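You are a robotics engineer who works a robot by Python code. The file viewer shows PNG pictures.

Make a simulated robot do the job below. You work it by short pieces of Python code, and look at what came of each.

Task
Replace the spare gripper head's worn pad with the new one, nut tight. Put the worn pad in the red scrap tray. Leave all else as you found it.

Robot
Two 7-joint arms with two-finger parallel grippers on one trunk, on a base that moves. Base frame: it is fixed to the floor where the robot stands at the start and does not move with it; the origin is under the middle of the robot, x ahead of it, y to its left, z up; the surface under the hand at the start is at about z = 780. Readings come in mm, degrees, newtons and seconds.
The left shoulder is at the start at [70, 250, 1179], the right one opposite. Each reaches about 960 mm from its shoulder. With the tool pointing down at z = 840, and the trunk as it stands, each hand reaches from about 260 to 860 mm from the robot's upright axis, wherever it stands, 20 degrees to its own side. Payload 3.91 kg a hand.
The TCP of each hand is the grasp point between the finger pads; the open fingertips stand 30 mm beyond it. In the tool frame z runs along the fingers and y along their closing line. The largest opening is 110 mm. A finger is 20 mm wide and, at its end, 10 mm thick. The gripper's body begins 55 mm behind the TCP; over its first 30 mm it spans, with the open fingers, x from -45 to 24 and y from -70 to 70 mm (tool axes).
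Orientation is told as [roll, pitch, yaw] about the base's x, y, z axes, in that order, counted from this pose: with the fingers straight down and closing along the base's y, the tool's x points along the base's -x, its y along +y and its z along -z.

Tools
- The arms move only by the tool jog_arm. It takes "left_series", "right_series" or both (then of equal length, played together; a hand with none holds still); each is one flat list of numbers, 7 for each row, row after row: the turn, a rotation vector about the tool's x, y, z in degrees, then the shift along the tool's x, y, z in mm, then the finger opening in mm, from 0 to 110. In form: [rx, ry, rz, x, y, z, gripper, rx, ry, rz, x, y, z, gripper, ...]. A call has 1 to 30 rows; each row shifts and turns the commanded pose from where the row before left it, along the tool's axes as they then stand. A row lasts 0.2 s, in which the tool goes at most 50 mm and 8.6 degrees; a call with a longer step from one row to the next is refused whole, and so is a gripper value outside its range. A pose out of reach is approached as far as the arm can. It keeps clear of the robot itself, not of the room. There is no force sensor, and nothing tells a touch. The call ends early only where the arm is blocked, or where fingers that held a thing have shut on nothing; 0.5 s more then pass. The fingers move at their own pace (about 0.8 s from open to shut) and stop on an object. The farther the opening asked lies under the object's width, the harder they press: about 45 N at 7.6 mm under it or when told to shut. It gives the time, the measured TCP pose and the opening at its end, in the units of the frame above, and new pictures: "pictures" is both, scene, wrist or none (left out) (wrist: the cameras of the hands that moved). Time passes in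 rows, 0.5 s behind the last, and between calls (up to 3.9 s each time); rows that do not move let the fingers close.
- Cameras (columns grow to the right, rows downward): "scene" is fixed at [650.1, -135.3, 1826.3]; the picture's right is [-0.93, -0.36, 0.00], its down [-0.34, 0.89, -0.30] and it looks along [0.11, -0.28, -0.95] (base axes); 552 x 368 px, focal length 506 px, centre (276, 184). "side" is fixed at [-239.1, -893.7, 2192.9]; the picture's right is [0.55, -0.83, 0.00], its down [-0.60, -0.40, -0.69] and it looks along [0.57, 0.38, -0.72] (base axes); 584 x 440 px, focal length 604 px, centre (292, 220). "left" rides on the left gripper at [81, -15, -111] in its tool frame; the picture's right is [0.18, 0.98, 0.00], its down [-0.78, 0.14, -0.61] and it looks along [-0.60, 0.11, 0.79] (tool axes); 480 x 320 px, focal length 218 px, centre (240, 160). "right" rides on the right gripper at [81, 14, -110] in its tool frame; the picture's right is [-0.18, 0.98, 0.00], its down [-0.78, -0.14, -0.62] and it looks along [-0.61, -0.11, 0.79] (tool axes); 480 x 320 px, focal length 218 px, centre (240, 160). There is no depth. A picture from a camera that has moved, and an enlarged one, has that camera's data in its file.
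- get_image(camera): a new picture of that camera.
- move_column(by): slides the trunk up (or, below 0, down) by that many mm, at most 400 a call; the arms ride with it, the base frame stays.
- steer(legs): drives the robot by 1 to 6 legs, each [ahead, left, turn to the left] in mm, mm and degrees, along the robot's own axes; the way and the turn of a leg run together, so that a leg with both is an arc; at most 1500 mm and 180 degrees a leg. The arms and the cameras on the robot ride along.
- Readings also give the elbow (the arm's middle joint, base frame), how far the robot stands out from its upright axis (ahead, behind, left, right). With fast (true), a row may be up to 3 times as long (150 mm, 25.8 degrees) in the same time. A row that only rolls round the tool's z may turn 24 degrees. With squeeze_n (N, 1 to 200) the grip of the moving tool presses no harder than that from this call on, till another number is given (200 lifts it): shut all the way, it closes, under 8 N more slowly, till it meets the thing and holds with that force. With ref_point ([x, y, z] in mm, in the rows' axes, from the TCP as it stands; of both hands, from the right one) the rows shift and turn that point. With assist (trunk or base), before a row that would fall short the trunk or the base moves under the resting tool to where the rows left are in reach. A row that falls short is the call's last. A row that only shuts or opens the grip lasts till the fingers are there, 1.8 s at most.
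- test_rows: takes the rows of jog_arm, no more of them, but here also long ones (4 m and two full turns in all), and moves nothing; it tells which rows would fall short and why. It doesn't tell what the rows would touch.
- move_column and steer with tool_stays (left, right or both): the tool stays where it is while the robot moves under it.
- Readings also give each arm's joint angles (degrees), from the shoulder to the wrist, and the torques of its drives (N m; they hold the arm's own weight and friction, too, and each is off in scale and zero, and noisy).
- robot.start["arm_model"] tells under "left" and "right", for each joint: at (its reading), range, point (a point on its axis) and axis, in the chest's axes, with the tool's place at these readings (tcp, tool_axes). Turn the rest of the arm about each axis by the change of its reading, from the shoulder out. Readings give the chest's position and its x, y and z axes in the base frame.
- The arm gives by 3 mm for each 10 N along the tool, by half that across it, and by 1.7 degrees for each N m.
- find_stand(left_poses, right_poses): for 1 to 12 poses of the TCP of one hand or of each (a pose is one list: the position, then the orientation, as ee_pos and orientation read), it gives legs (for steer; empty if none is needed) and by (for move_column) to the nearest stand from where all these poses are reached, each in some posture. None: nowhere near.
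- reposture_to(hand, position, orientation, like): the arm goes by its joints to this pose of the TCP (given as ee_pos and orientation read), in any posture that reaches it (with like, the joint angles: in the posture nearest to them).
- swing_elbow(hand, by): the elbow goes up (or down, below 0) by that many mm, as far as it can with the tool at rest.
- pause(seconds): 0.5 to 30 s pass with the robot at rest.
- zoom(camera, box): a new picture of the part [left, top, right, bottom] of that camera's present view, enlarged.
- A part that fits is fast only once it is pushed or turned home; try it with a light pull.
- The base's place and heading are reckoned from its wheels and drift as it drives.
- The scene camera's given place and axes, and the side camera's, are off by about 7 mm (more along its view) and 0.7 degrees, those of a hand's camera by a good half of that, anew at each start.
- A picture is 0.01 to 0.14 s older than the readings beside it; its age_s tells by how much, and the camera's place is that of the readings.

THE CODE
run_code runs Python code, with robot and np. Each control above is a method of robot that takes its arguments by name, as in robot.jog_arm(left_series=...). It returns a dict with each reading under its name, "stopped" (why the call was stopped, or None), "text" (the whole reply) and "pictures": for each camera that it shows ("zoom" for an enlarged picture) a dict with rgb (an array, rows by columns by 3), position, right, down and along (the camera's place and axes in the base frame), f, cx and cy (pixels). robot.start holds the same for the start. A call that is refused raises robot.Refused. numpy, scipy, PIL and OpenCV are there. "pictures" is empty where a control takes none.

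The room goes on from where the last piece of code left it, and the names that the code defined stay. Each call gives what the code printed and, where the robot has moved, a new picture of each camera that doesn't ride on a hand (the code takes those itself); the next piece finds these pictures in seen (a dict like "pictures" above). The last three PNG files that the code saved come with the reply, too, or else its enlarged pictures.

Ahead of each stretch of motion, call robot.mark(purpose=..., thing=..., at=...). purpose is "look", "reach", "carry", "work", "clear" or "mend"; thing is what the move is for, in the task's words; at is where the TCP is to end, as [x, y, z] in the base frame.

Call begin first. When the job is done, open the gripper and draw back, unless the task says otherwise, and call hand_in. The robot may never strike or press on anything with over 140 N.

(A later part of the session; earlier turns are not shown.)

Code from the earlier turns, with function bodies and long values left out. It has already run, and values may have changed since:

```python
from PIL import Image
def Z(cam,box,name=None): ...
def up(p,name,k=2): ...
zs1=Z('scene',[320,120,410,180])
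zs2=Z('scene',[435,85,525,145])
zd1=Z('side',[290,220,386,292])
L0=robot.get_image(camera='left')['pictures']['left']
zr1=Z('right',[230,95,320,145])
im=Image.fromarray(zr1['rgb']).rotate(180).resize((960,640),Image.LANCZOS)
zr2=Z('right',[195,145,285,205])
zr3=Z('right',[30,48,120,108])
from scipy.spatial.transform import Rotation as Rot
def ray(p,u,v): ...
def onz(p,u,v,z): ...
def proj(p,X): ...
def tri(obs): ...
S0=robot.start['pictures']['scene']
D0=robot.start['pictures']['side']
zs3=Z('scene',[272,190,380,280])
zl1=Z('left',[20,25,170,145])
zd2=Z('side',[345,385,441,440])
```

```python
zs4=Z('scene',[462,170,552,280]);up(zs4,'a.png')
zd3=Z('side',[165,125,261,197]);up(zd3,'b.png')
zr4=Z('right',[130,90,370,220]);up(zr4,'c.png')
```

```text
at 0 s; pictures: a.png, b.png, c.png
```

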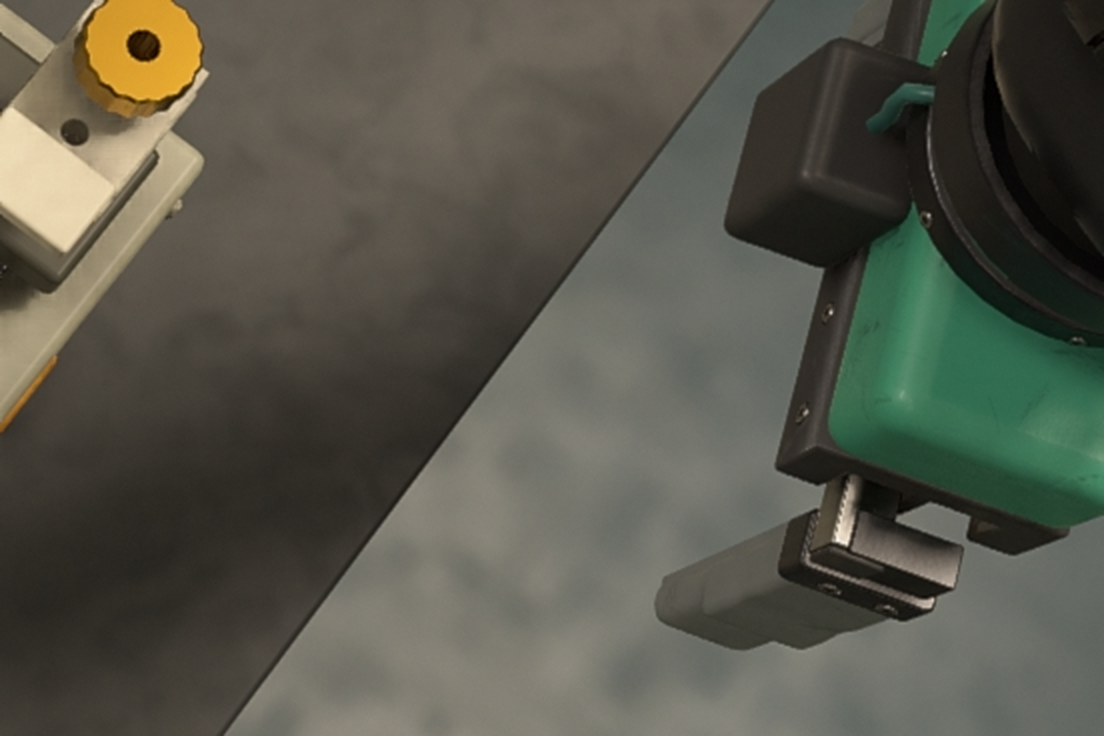

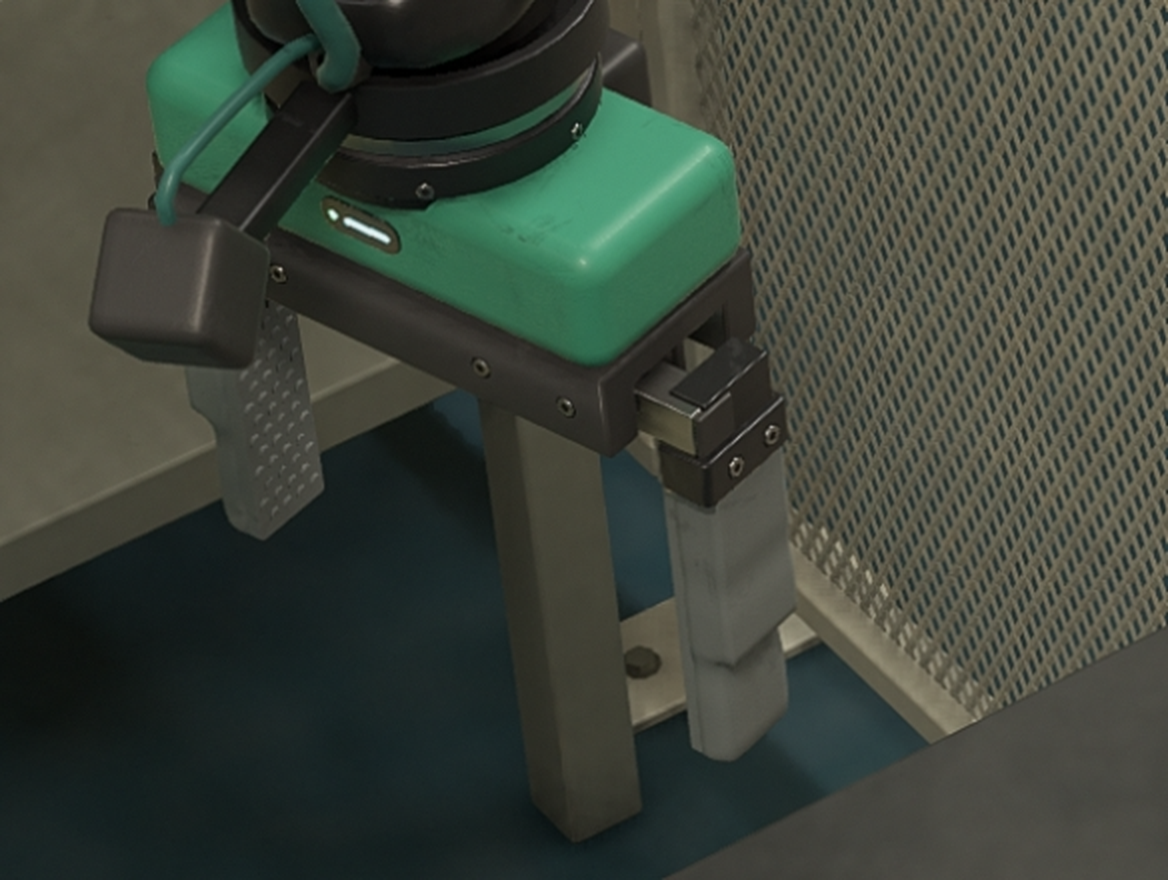

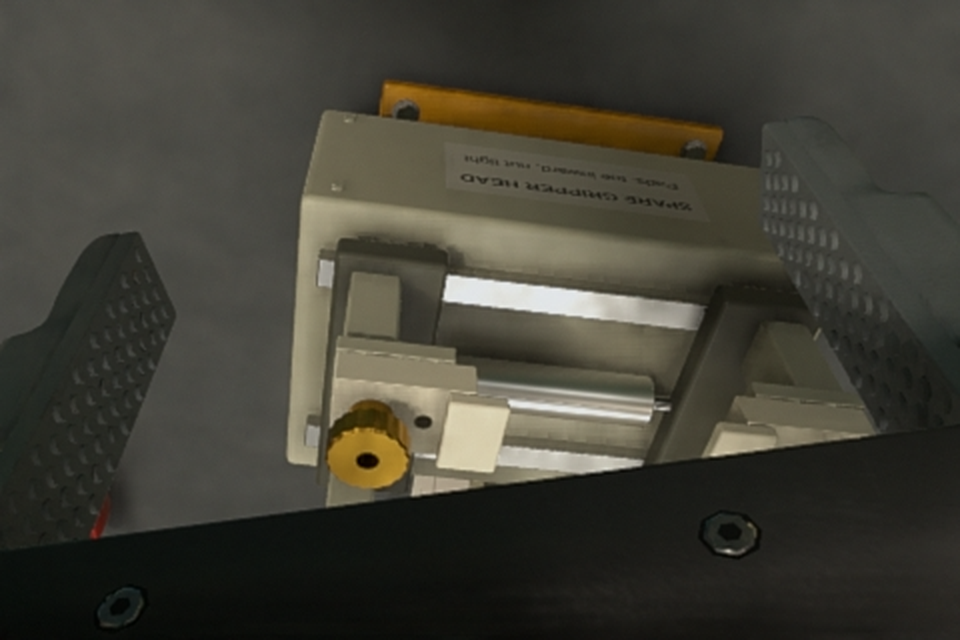

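```python
from scipy.optimize import least_squares
def corr(p,c):
    R=np.stack([p['right'],p['down'],p['along']],1).astype(float)
    u,s,vt=np.linalg.svd(R);R=u@vt
    R2=R@Rot.from_rotvec(np.radians(c[3:6])).as_matrix()
    q=dict(p);q['position']=np.array(p['position'],float)+R@c[:3];q['right'],q['down'],q['along']=R2.T
    return q
def Rz(a):
    a=np.radians(a);return np.array([[np.cos(a),-np.sin(a),0],[np.sin(a),np.cos(a),0],[0,0,1]])
R_down=np.diag([-1.,1,-1])
def Rtool(o): return Rot.from_euler('xyz',o,degrees=True).as_matrix()@R_down
P0=dict(scene=np.zeros(6),side=np.zeros(6),left=np.zeros(6),right=np.zeros(6),
  head=np.array([640,-496,1015,72.]),ab=np.array([104,170.]),new=np.array([390,-747,800,-35.]),
  geo=np.array([17,17,36,14,18,22.]))  # half width, heel, front, thick, dowel dist, nut top
def local(P,n):
    w,h,f,t,d,nt=P['geo']
    return np.array(dict(nut=(0,0,nt),big=(0,0,0),small=(d,0,0),htp=(-h,w,0),htm=(-h,-w,0),hbp=(-h,w,-t),hbm=(-h,-w,-t),ftp=(f,w,0),ftm=(f,-w,0),fbp=(f,w,-t),fbm=(f,-w,-t))[n],float)
def padpose(P,k):
    if k=='new': return P['new'][:3],Rz(P['new'][3])
    o=P['head'][:3];R=Rz(P['head'][3]);a,b=P['ab']
    off=dict(W=(0,0,0),N=(0,a,0),FL=(b,0,0),NL=(b,a,0))[k]
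    return o+R@np.array(off,float),(R if k in('W','N') else R@Rz(180))
def pt(P,name):
    if name in P: return P[name]
    k,n=name.split('.');o,R=padpose(P,k);return o+R@local(P,n)
OBS=[]
def add(cam,p,d,k=2,s=1.0):
    for n,uv in d.items(): OBS.append((cam,p,n,np.array(uv,float)/k,s))
add('scene',zs1,{'W.nut':(473,239),'N.nut':(1085,697),'W.small':(362,403),'W.htp':(604,299)})
add('side',zd1,{'W.nut':(798,519),'N.nut':(399,770),'FL.nut':(238,4),'W.htp':(776,678),'W.htm':(897,600),'W.hbp':(772,722),'W.hbm':(894,645),'W.fbp':(603,567),'FL.small':(295,131),'FL.htm':(134,72),'FL.fbm':(284,262)})
add('scene',zs3,{'FL.nut':(265,230),'NL.nut':(681,568),'FL.small':(326,184),'NL.small':(731,509),'FL.htp':(151,263),'FL.htm':(279,367),'NL.htp':(551,595),'NL.htm':(684,704)})
add('left',zl1,{'NL.nut':(405,240),'FL.nut':(369,579),'FL.small':(340,508),'NL.htm':(535,180),'NL.htp':(514,302),'FL.htm':(479,513),'FL.htp':(465,603)})
add('scene',zs4,{'N.nut':(143,46),'N.small':(75,132),'N.htp':(209,73)})
add('right',zr2,{'N.nut':(287,482),'N.small':(437,379),'N.htp':(198,262),'N.fbp':(577,232),'N.ftp':(580,303)})
add('scene',zs2,{'new.big':(589,437),'new.small':(519,354),'new.htm':(712,453),'new.htp':(569,545),'new.hbp':(538,579),'new.fbp':(357,362)})
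add('right',zr3,{'new.big':(453,252),'new.small':(452,348),'new.htm':(352,139),'new.htp':(552,218),'new.hbp':(597,199),'new.hbm':(405,119),'new.fbp':(587,440)})
P0.update(tc1=np.array([602,181,780.]),cardR=np.array([902,-539,1034.]),cardL=np.array([1033,-140,1045.]))
add('side',D0,{'tc1':(156,231),'cardR':(419,206),'cardL':(318,128)},1);add('left',L0,{'tc1':(700,155),'cardR':(9,383)});add('scene',S0,{'cardR':(227,73),'cardL':(49,252)},1)
SIG=dict(scene=[5,5,8,.5,.5,.5],side=[5,5,8,.5,.5,.5],left=[2.5,2.5,4,.3,.3,.3],right=[2.5,2.5,4,.3,.3,.3])
def solve(P0,resf):
    keys=list(P0);sz=[len(P0[k]) for k in keys]
    unp=lambda x:dict(zip(keys,np.split(x,np.cumsum(sz)[:-1])))
    r=least_squares(lambda x:resf(unp(x)),np.concatenate([P0[k] for k in keys]),loss='soft_l1',f_scale=2)
    C=np.linalg.pinv(r.jac.T@r.jac)
    return unp(r.x),unp(np.sqrt(np.diag(C)))
def res0(P):
    r=[(proj(corr(p,P[c]),pt(P,n))-uv)/s for c,p,n,uv,s in OBS]
    r+=[P[c]/SIG[c] for c in SIG]
    return np.concatenate(r)
P,E=solve(P0,res0)
for k in P: print(k,P[k],'+-',E[k])
for c,p,n,uv,s in OBS:
    e=proj(corr(p,P[c]),pt(P,n))-uv
    if abs(e).max()>1.0: print(c,n,e)
sc=lambda p:corr(p,P['scene']);sd=lambda p:corr(p,P['side'])
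o,R=padpose(P,'W')
for a,b in [((243,357),(762,452)),((427,497),(645,530)),((329,612),(572,462)),((146,468),(693,390))]:
    X,e=tri([(sc(zs1),a[0]/2,a[1]/2),(sd(zd1),b[0]/2,b[1]/2)]);print('toe',R.T@(X-o),e)
zt=pt(P,'W.nut')[2]
print('nut dia',np.linalg.norm(onz(sc(zs1),362/2,239/2,zt)-onz(sc(zs1),581/2,241/2,zt)),'bore',np.linalg.norm(onz(sc(zs1),442/2,239/2,zt)-onz(sc(zs1),504/2,239/2,zt)))
zn=P['new'][2]
print('big',np.linalg.norm(onz(sc(zs2),564.5/2,437/2,zn)-onz(sc(zs2),614/2,437/2,zn)),'small',np.linalg.norm(onz(sc(zs2),499.5/2,354/2,zn)-onz(sc(zs2),538.5/2,354/2,zn)))
```

```text
scene [ 3.95 -2.68 -8.8   0.42  0.07 -0.26] +- [3.57 3.   3.95 0.19 0.2  0.2 ]
side [ 2.57 -1.62  2.9  -0.2  -0.   -0.03] +- [4.25 4.13 6.85 0.15 0.17 0.21]
left [ 1.44 -0.84 -1.93 -0.07 -0.08 -0.02] +- [2.13 2.03 3.14 0.25 0.22 0.23]
right [ 0.02  0.39  4.97  0.25 -0.1   0.39] +- [1.94 2.01 3.31 0.25 0.22 0.2 ]
head [ 636.36 -503.65 1019.37   71.08] +- [2.96 2.3  3.48 0.2 ]
ab [103.91 180.19] +- [0.62 1.04]
new [ 387.21 -761.1   800.57  -36.07] +- [3.14 3.98 5.71 0.34]
geo [16.78 15.02 37.62 15.29 20.04 23.3 ] +- [0.14 0.17 0.33 0.28 0.21 0.3 ]
tc1 [605.86 180.04 769.46] +- [ 5.95  9.55 13.86]
cardR [ 907.31 -553.72 1001.94] +- [4.8  3.73 5.19]
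cardL [1032.74 -143.79 1041.27] +- [6.23 3.34 7.14]
side W.htm [ 1.41 -0.75]
side W.hbp [-0.68  1.18]
side W.fbp [-0.57 -1.36]
scene NL.small [-1.44  1.47]
scene NL.htp [ 0.74 -1.5 ]
scene NL.htm [ 1.29 -0.84]
left FL.htm [-0.06  1.07]
left FL.htp [-0.13 -1.08]
right new.big [0.02 1.05]
right new.small [0.25 1.16]
right new.hbp [-0.17 -1.05]
side cardR [0.39 9.69]
side cardL [-1.43  0.52]
left cardR [-1.59  1.3 ]
scene cardR [-1.51  3.17]
toe [ 27.64 -16.3    6.22] [0.15, 0.15]
toe [27.21 16.02  5.3 ] [0.29, 0.29]
toe [49.79 16.19  5.67] [0.13, 0.13]
toe [ 49.35 -16.46   5.56] [0.14, 0.14]
nut dia 30.33581759358054 bore 8.59267270209159
big 9.081624405471775 small 7.187564247804252
at 0 s; pictures: none, as the robot has not moved
```

```python
za=Z('left',[0,160,90,220]);zb=Z('scene',[182,43,272,103]);zc=Z('side',[368,170,464,242])
up(za,'a.png');up(zb,'b.png');up(zc,'c.png')
print(proj(corr(za,P['left']),[905,-545,1040])*2)
for p in (za,zb,zc): print({k:v for k,v in p.items() if k!='rgb'})
```

```text
[-98.68 498.03]
{'position': array([ 486.7, -121.7, 1321.8]), 'right': array([-0.18,  0.98,  0.  ]), 'down': array([0.78, 0.14, 0.62]), 'along': array([ 0.61,  0.11, -0.79]), 'f': 1164.2, 'cx': 1280.0, 'cy': 0.0, 'age_s': 0.028}
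{'position': array([ 650.1, -135.3, 1826.3]), 'right': array([-0.93, -0.36,  0.  ]), 'down': array([-0.34,  0.89, -0.3 ]), 'along': array([ 0.11, -0.28, -0.95]), 'f': 3100.6, 'cx': 576.5, 'cy': 864.8, 'age_s': 0.029}
{'position': array([-239.1, -893.7, 2192.9]), 'right': array([ 0.55, -0.83,  0.  ]), 'down': array([-0.6 , -0.4 , -0.69]), 'along': array([ 0.57,  0.38, -0.72]), 'f': 3677.0, 'cx': -462.3, 'cy': 305.2, 'age_s': 0.032}
at 0 s; pictures: a.png, b.png, c.png
```

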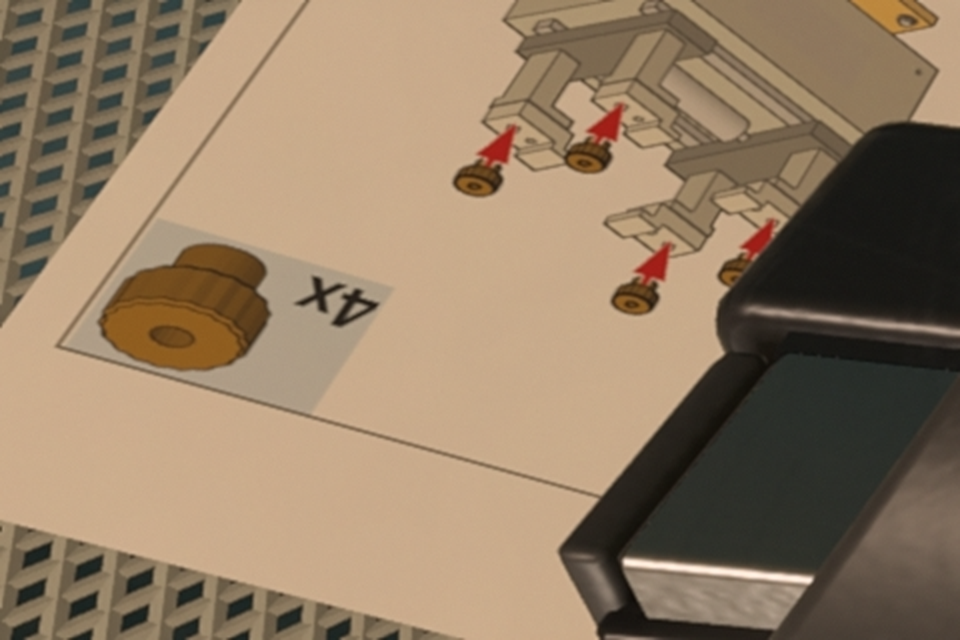

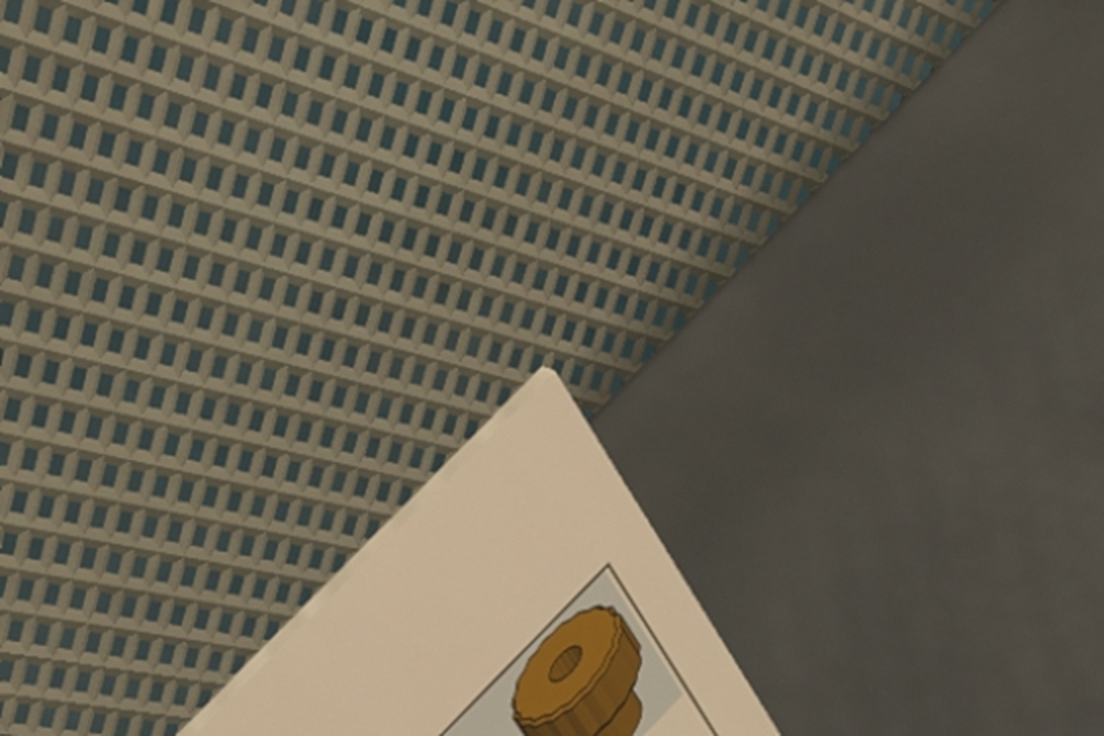

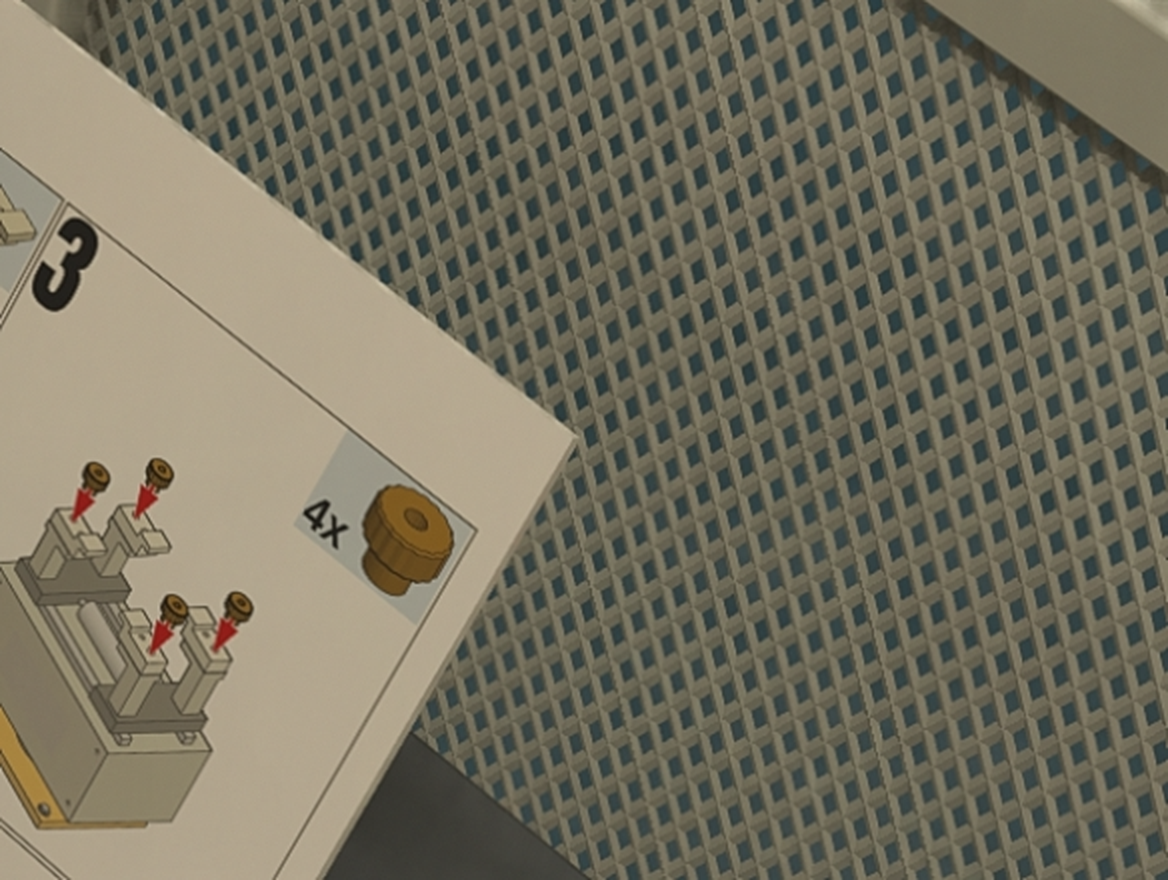

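```python
OBS=[o for o in OBS if o[2] not in('cardR',)]
add('left',za,{'cardR':(57,347)});add('scene',zb,{'cardR':(609,564)});add('side',zc,{'cardR':(477,529)})
P,E=solve(P0,res0)
for k in P: print(k,P[k],'+-',E[k])
fr1=Z('right',[120,115,210,175]);fr2=Z('right',[290,90,380,150])
fl1=Z('left',[110,90,200,150]);fl2=Z('left',[275,115,365,175])
def pair(a,b,name):
    im=Image.fromarray(np.concatenate([a['rgb'],b['rgb']],0));im.resize((im.width*2,im.height*2),Image.LANCZOS).save(name)
pair(fr1,fr2,'a.png');pair(fl1,fl2,'b.png')
st=robot.start
for h,zz in (('right',(fr1,fr2)),('left',(fl1,fl2))):
    T=np.array(st[h+'_ee_pos']);R=Rtool(st[h+'_orientation'])
    for z,sy in zip(zz,(-1,1)):
        print(h,sy,[proj(z,T+R@[sx*10,sy*55,30])*2 for sx in(1,-1)],[proj(corr(z,P[h]),T+R@[sx*10,sy*55,30])*2 for sx in(1,-1)])
    print(R.T@(zz[0]['position']-T),[ (R.T@zz[0][k]).round(4).tolist() for k in('right','down','along')])
```

```text
scene [  5.73  -1.04 -10.04   0.48  -0.05  -0.26] +- [3.56 2.85 3.84 0.18 0.19 0.18]
side [ 3.81  0.08  3.22 -0.15 -0.08 -0.08] +- [4.16 3.97 6.85 0.15 0.16 0.19]
left [ 1.1   0.3  -1.98  0.05  0.03  0.23] +- [2.04 1.96 3.17 0.24 0.19 0.21]
right [ 0.22 -0.16  5.02  0.24 -0.05  0.34] +- [1.91 1.98 3.32 0.25 0.22 0.2 ]
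head [ 636.07 -503.06 1019.16   71.11] +- [3.   2.26 3.52 0.19]
ab [103.95 180.34] +- [0.62 1.04]
new [ 387.4  -761.01  799.75  -36.04] +- [3.14 4.01 5.71 0.33]
geo [16.78 15.02 37.65 15.27 20.06 23.29] +- [0.14 0.17 0.33 0.28 0.22 0.3 ]
tc1 [607.24 184.64 765.26] +- [ 5.99  9.38 13.64]
cardR [ 882.22 -525.56 1017.  ] +- [4.05 2.69 3.73]
cardL [1033.1  -142.51 1040.87] +- [6.08 3.25 7.04]
right -1 [array([463.69, 143.55]), array([568.99, 374.29])] [array([435.17, 150.2 ]), array([546.69, 387.45])]
right 1 [array([268.83, 140.19]), array([260.55, 408.84])] [array([290.89, 126.89]), array([282.54, 405.24])]
[  79.87   15.63 -111.63] [[-0.1804, 0.9836, 0.0011], [-0.774, -0.1413, -0.6173], [-0.607, -0.1122, 0.7867]]
left -1 [array([582.81, 177.78]), array([591.69, 443.77])] [array([572.78, 186.03]), array([582.99, 448.53])]
left 1 [array([441.84, 176.44]), array([337.31, 405.52])] [array([413.5 , 174.83]), array([312.9 , 401.71])]
[  81.4   -15.41 -110.43] [[0.1781, 0.984, 0.0002], [-0.7758, 0.1407, -0.6151], [-0.6052, 0.1094, 0.7885]]
at 0 s; pictures: a.png, b.png
```

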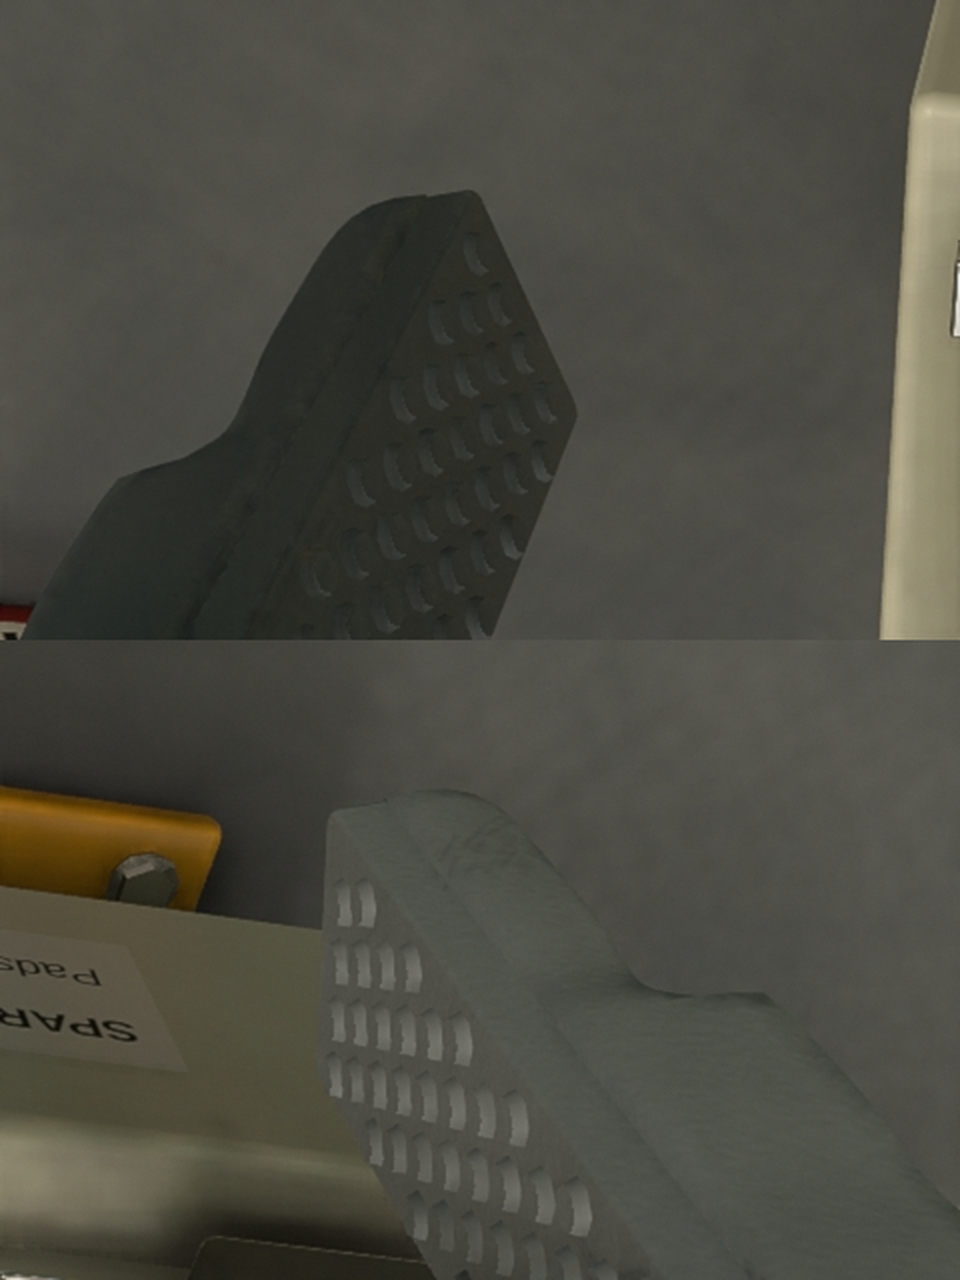

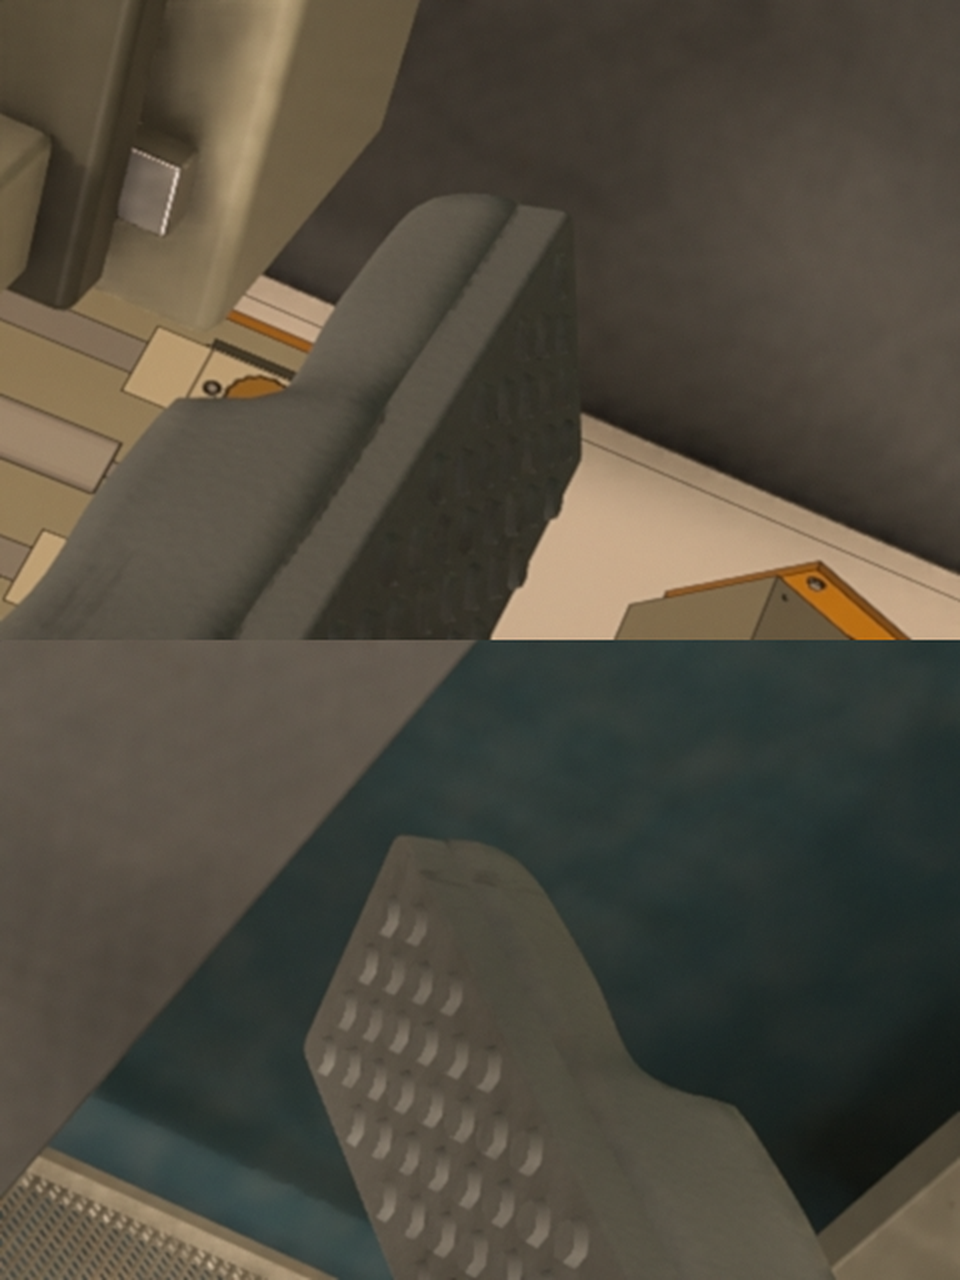

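```python
MOUNT={'left':dict(position=np.array([81,-15,-110.7]),R=np.array([[0.1781,0.984,0.0002],[-0.7758,0.1407,-0.6151],[-0.6052,0.1094,0.7885]]).T),
       'right':dict(position=np.array([80.8,14.3,-110.3]),R=np.array([[-0.1790,0.9838,0.0005],[-0.7750,-0.1412,-0.6160],[-0.6060,-0.1105,0.7877]]).T)}
for h in MOUNT:
    u,s,vt=np.linalg.svd(MOUNT[h]['R']);MOUNT[h]['R']=u@vt
def intool(h,p):
    q=dict(p);q['position']=MOUNT[h]['position'];q['right'],q['down'],q['along']=MOUNT[h]['R'].T;return q
FOBS=[('right',fr1,1,-1,55,(474,189)),('right',fr1,-1,-1,55,(578,412)),('right',fr2,1,1,55,(328,172)),('right',fr2,-1,1,55,(318,430)),
      ('left',fl1,1,-1,55,(570,211)),('left',fl1,-1,-1,55,(581,456)),('left',fl2,1,1,55,(398,195)),('left',fl2,-1,1,55,(303,410))]
P['fing']=np.array([9.6,0.3,29.7])
def resf(P):
    fw,fo,fz=P['fing']
    r=[(proj(corr(intool(h,p),P[h]),[sx*fw,sy*(g+fo),fz])-np.array(uv)/2)/1.5 for h,p,sx,sy,g,uv in FOBS]
    r.append((P['fing']-[9.7,0.2,29.8])/[.4,.5,.4]);return np.concatenate(r)
P,E=solve(P,lambda P:np.concatenate([res0(P),resf(P)]))
for k in P: print(k,P[k],'+-',E[k])
print(resf(P))
zt=P['new'][2]-P['geo'][3]-3
print('table',zt,[onz(sc(S0),*uv,zt) for uv in[(545,107),(372,345),(8,303)]],[onz(sd(D0),*uv,zt) for uv in[(156,231),(569,369)]])
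print('red',[tri([(sc(S0),*a),(sd(D0),*b)]) for a,b in[((346,10),(513,353)),((390,37),(482,381)),((351,87),(434,339)),((307,55),(464,314))]])
p=Z('side',[0,200,320,440]);up(p,'a.png')
W=P['head'][:3]
print(robot.find_stand(left_poses=[[W[0],W[1],1062,0,0,y] for y in(-150,-60,30,120)],right_poses=[[W[0],W[1],1040,0,0,71],[390,-760,815,0,0,-36],[725,-810,830,0,0,0]])['text'])
```

```text
scene [  7.44  -1.55 -11.51   0.46  -0.05  -0.29] +- [2.75 2.21 2.54 0.16 0.17 0.12]
side [ 3.93  1.08  0.2  -0.14 -0.11 -0.13] +- [3.92 3.85 4.28 0.14 0.14 0.13]
left [ 1.42 -0.9  -3.87  0.06  0.01  0.17] +- [0.52 0.69 1.37 0.21 0.16 0.09]
right [-1.02 -0.08  3.63  0.41 -0.02  0.34] +- [0.59 0.61 1.31 0.19 0.19 0.09]
head [ 634.41 -503.78 1019.77   71.16] +- [1.36 0.64 1.63 0.12]
ab [104.05 180.53] +- [0.36 0.57]
new [ 385.34 -762.52  799.28  -35.96] +- [1.46 2.58 3.58 0.29]
geo [16.81 15.03 37.66 15.29 20.07 23.29] +- [0.11 0.16 0.25 0.26 0.19 0.28]
tc1 [604.87 184.1  765.84] +- [ 4.88  8.39 12.78]
cardR [ 880.71 -526.06 1017.82] +- [2.   0.93 1.91]
cardL [1031.58 -142.63 1041.56] +- [4.28 2.   6.18]
fing [ 9.5   0.18 29.81] +- [0.11 0.44 0.39]
[ 0.21 -0.04 -0.31  0.01  0.09 -0.38 -0.17  0.65  0.28 -0.29 -0.19 -0.07 -0.13  0.5   0.21 -0.33 -0.49 -0.03  0.02]
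table 780.9944410727607 [array([ 255.39, -859.65,  780.99]), array([ 466.52, -213.48,  780.99]), array([1184.04,  -21.07,  780.99])] [array([595.54, 174.27, 780.99]), array([  829.6 , -1053.99,   780.99])]
red [(array([ 766.48, -915.37,  819.05]), [0.44, 0.44]), (array([ 645.44, -879.1 ,  821.58]), [0.57, 0.57]), (array([ 690.6 , -726.21,  817.93]), [2.5, 2.5]), (array([ 809.36, -763.15,  821.46]), [0.66, 0.66])]
legs: [[150.0, -300.0, 0.0]]
by: 0.0
at 0 s; pictures: scene, side, a.png
```

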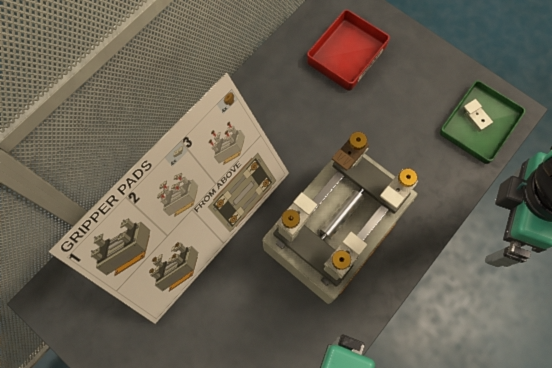

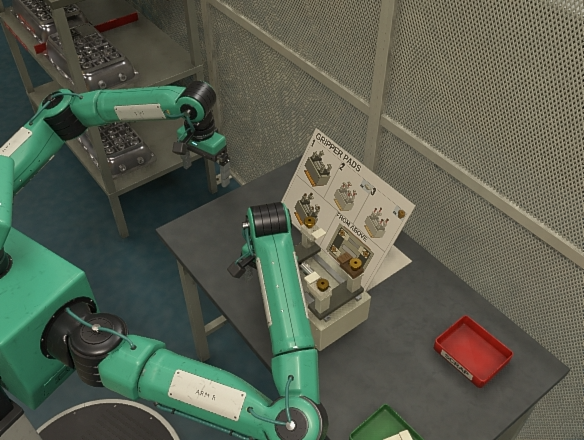

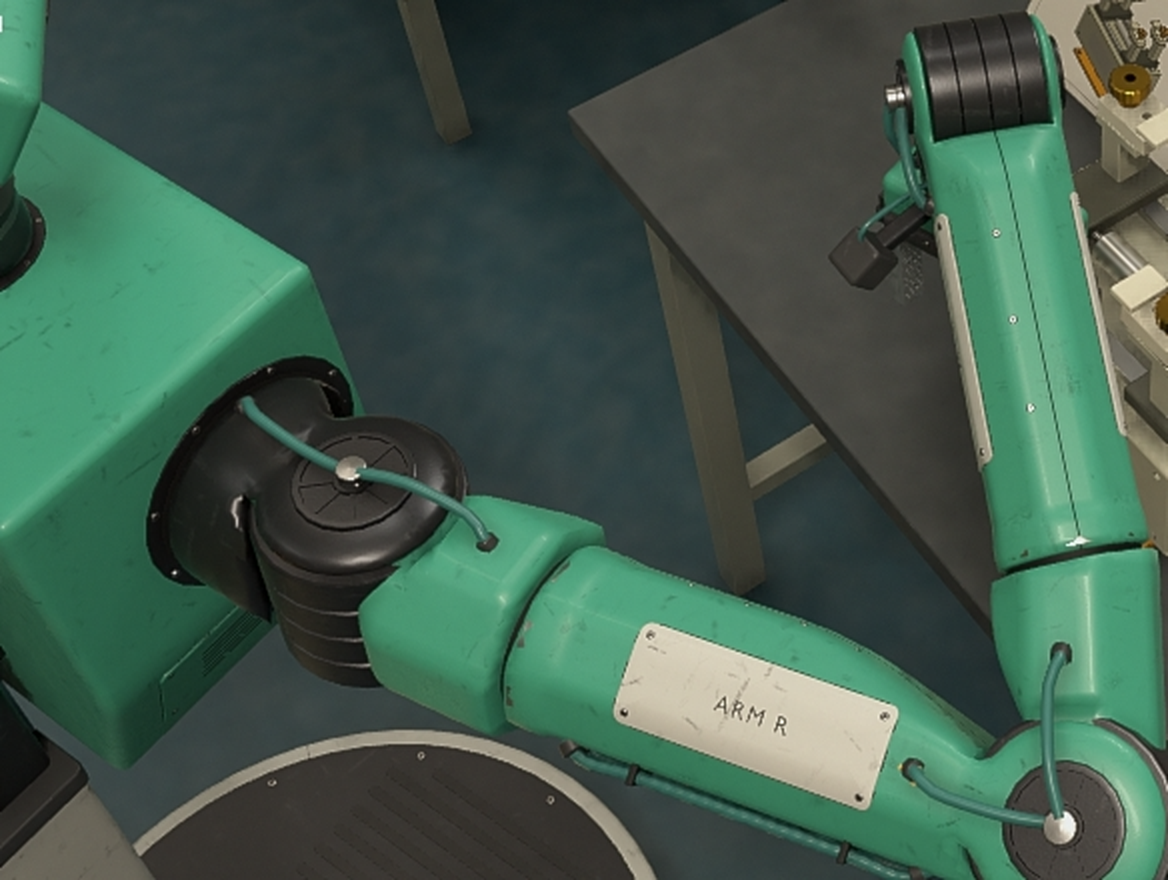

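```python
def rows_from(p0,R0,poses):
    rows=[];p=np.array(p0,float);R=R0
    for q,Q,g in poses:
        rv=Rot.from_matrix(R.T@Q).as_rotvec(degrees=True);d=R.T@(np.array(q)-p)
        rv[abs(rv)<1e-7]=0;d[abs(d)<1e-7]=0
        rows+=[*map(float,rv),*map(float,d),float(g)];p=np.array(q,float);R=Q
    return rows
Y=lambda y:Rtool([0,0,y])
sh=np.array([60,-350,0.])
lp=[(np.array([634,-504,1060])-sh,Y(-55),50)]+[(np.array([634,-504,1060])-sh,Y(y),50) for y in(50,150,270)]
print(robot.test_rows(left_series=rows_from(st['left_ee_pos'],Y(0),lp))['text'])
lp=[(np.array([600,-230,1130])-sh,Y(0),50)]*9
rp=[(np.array([456,-772,1154])-sh,Y(0),60),(np.array([637,-495,1120])-sh,Y(-109),60),(np.array([637,-495,1036])-sh,Y(-109),60),(np.array([637,-495,1080])-sh,Y(-109),60),(np.array([720,-815,1000])-sh,Y(-150),60),(np.array([720,-815,816])-sh,Y(-180),60),(np.array([395,-770,900])-sh,Y(-216),60),(np.array([395,-770,816])-sh,Y(-216),60),(np.array([600,-560,1090])-sh,Y(-109),60)]
print(robot.test_rows(left_series=rows_from(st['left_ee_pos'],Y(0),lp),right_series=rows_from(st['right_ee_pos'],Y(0),rp))['text'])
print(onz(sd(D0),203,358,0))
```

```text
every row is in reach
every row is in reach
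[637.01 124.44   0.  ]
at 0 s; pictures: scene, side
```

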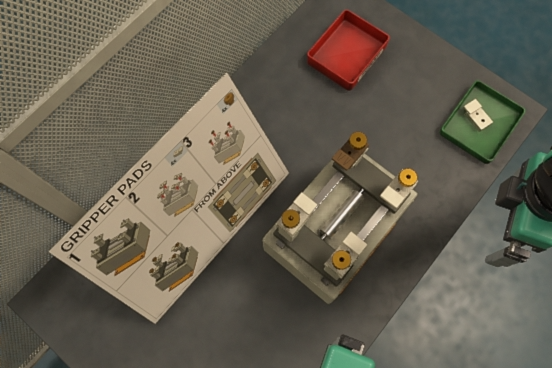

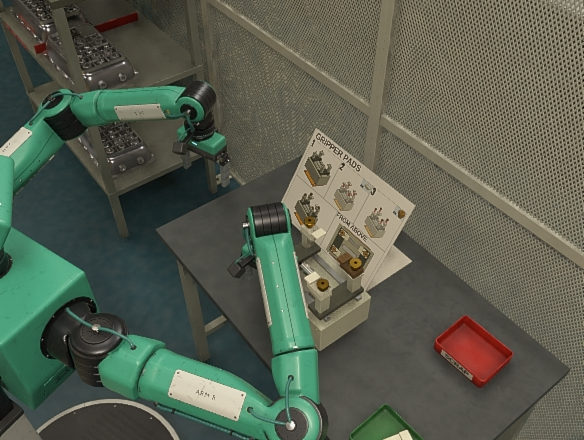

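```python
robot.mark(purpose='reach',thing="the worn pad's nut",at=[628,-456,1211])
r=robot.steer(legs=[[60,-350,0]]);print(r['text']);r1=r
L1=robot.get_image(camera='left')['pictures']['left'];up(L1,'a.png')
R1=robot.get_image(camera='right')['pictures']['right'];up(R1,'b.png')
def tool_from_cam(h,p):
    C=np.stack([p['right'],p['down'],p['along']],1);u,s,vt=np.linalg.svd(C);C=u@vt
    R=C@MOUNT[h]['R'].T;return np.array(p['position'])-R@MOUNT[h]['position'],R
def rpy(R): return Rot.from_matrix(R@R_down).as_euler('xyz',degrees=True)
for h,p in(('left',L1),('right',R1)):
    T,R=tool_from_cam(h,p);print(h,T,rpy(R))
```

```text
time: 3.0
left_ee_pos: [625.4, -450.0, 1211.3]
left_orientation: [0.1, 0.1, -0.1]
left_finger_gap: 109.8
left_joint angles: [106.4, 0.3, -78.0, 71.8, -77.7, 106.2, -105.0]
left_joint torques: [24.87, 4.46, 7.95, -3.92, 0.19, -0.24, -0.1]
left_elbow: [512.9, -109.4, 1299.2]
right_ee_pos: [455.5, -761.6, 1154.7]
right_orientation: [0.2, 0.1, 0.0]
right_finger_gap: 110.3
right_joint angles: [85.0, 80.7, -54.9, 123.3, -73.1, 115.3, -133.8]
right_joint torques: [9.88, 1.14, 7.49, -1.96, -0.05, 0.11, -0.17]
right_elbow: [205.6, -983.2, 1185.2]
trunk travel left (down, up): [-614.0, 326.0]
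robot x, y, heading: [62.0, -343.3, -0.3]
stands out: [615.0, 290.0, 309.0, 722.0]
chest position: [62.2, -344.1, 1178.6]
chest axes: [[1.0, -0.0014, -0.0034], [0.0014, 1.0, 0.0017], [0.0034, -0.0017, 1.0]]
left [ 624.89 -450.02 1211.16] [ 0.16  0.06 -0.01]
right [ 457.66 -759.92 1155.09] [ 0.07  0.07 -0.04]
at 3 s; pictures: scene, side, a.png, b.png
```

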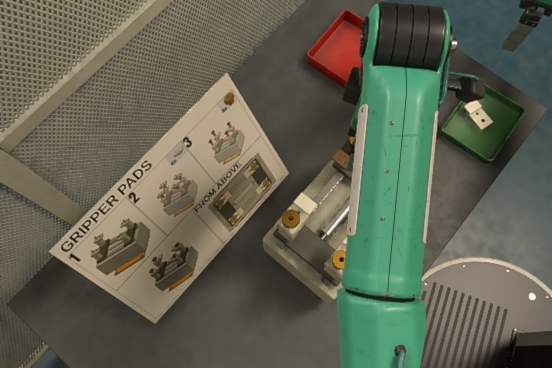

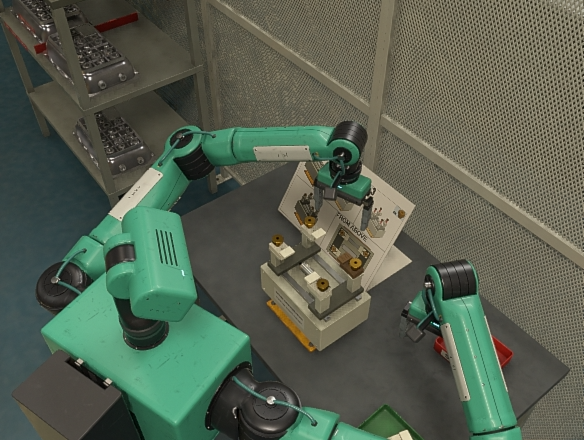

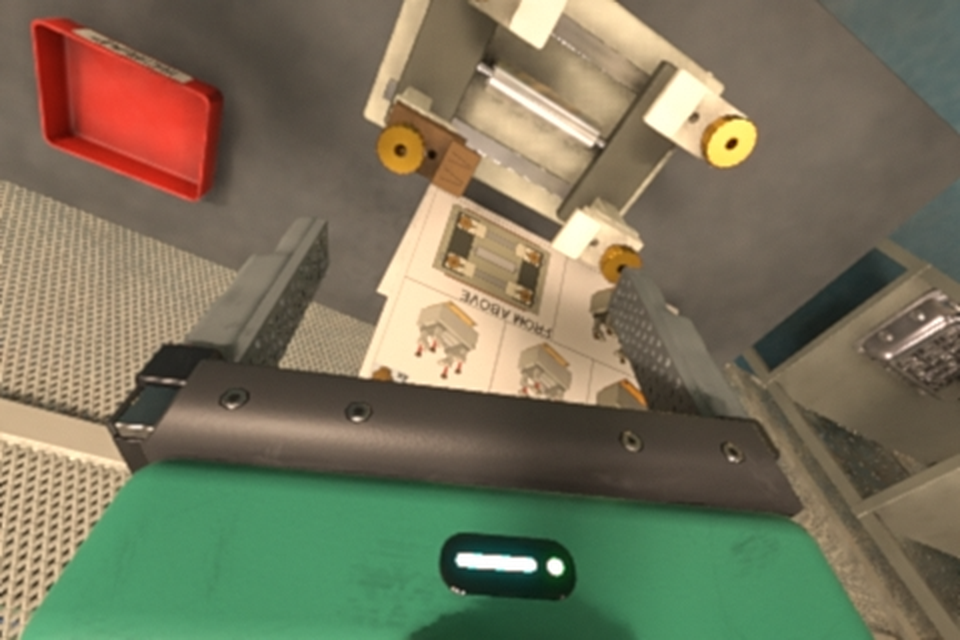

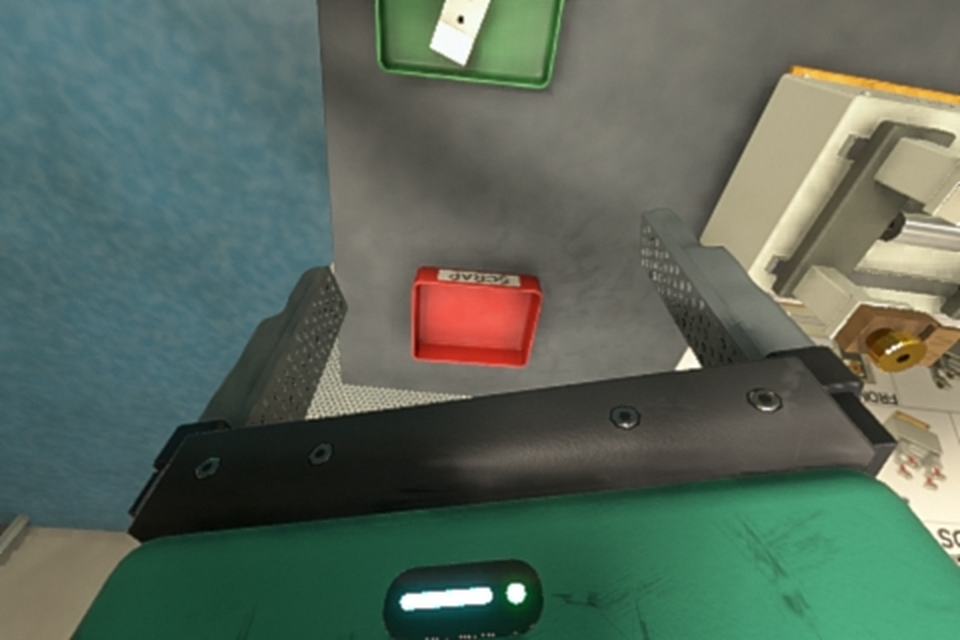

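```python
l1a=Z('left',[170,42,260,102]);l1b=Z('left',[305,28,395,88]);pair(l1a,l1b,'a.png')
r1a=Z('right',[390,135,480,195]);r1b=Z('right',[188,0,278,60]);pair(r1a,r1b,'b.png')
l1c=Z('left',[255,90,345,150]);l1d=Z('left',[10,0,160,100]);pair(l1c,l1d,'c.png')
```

```text
at 3 s; pictures: a.png, b.png, c.png
```

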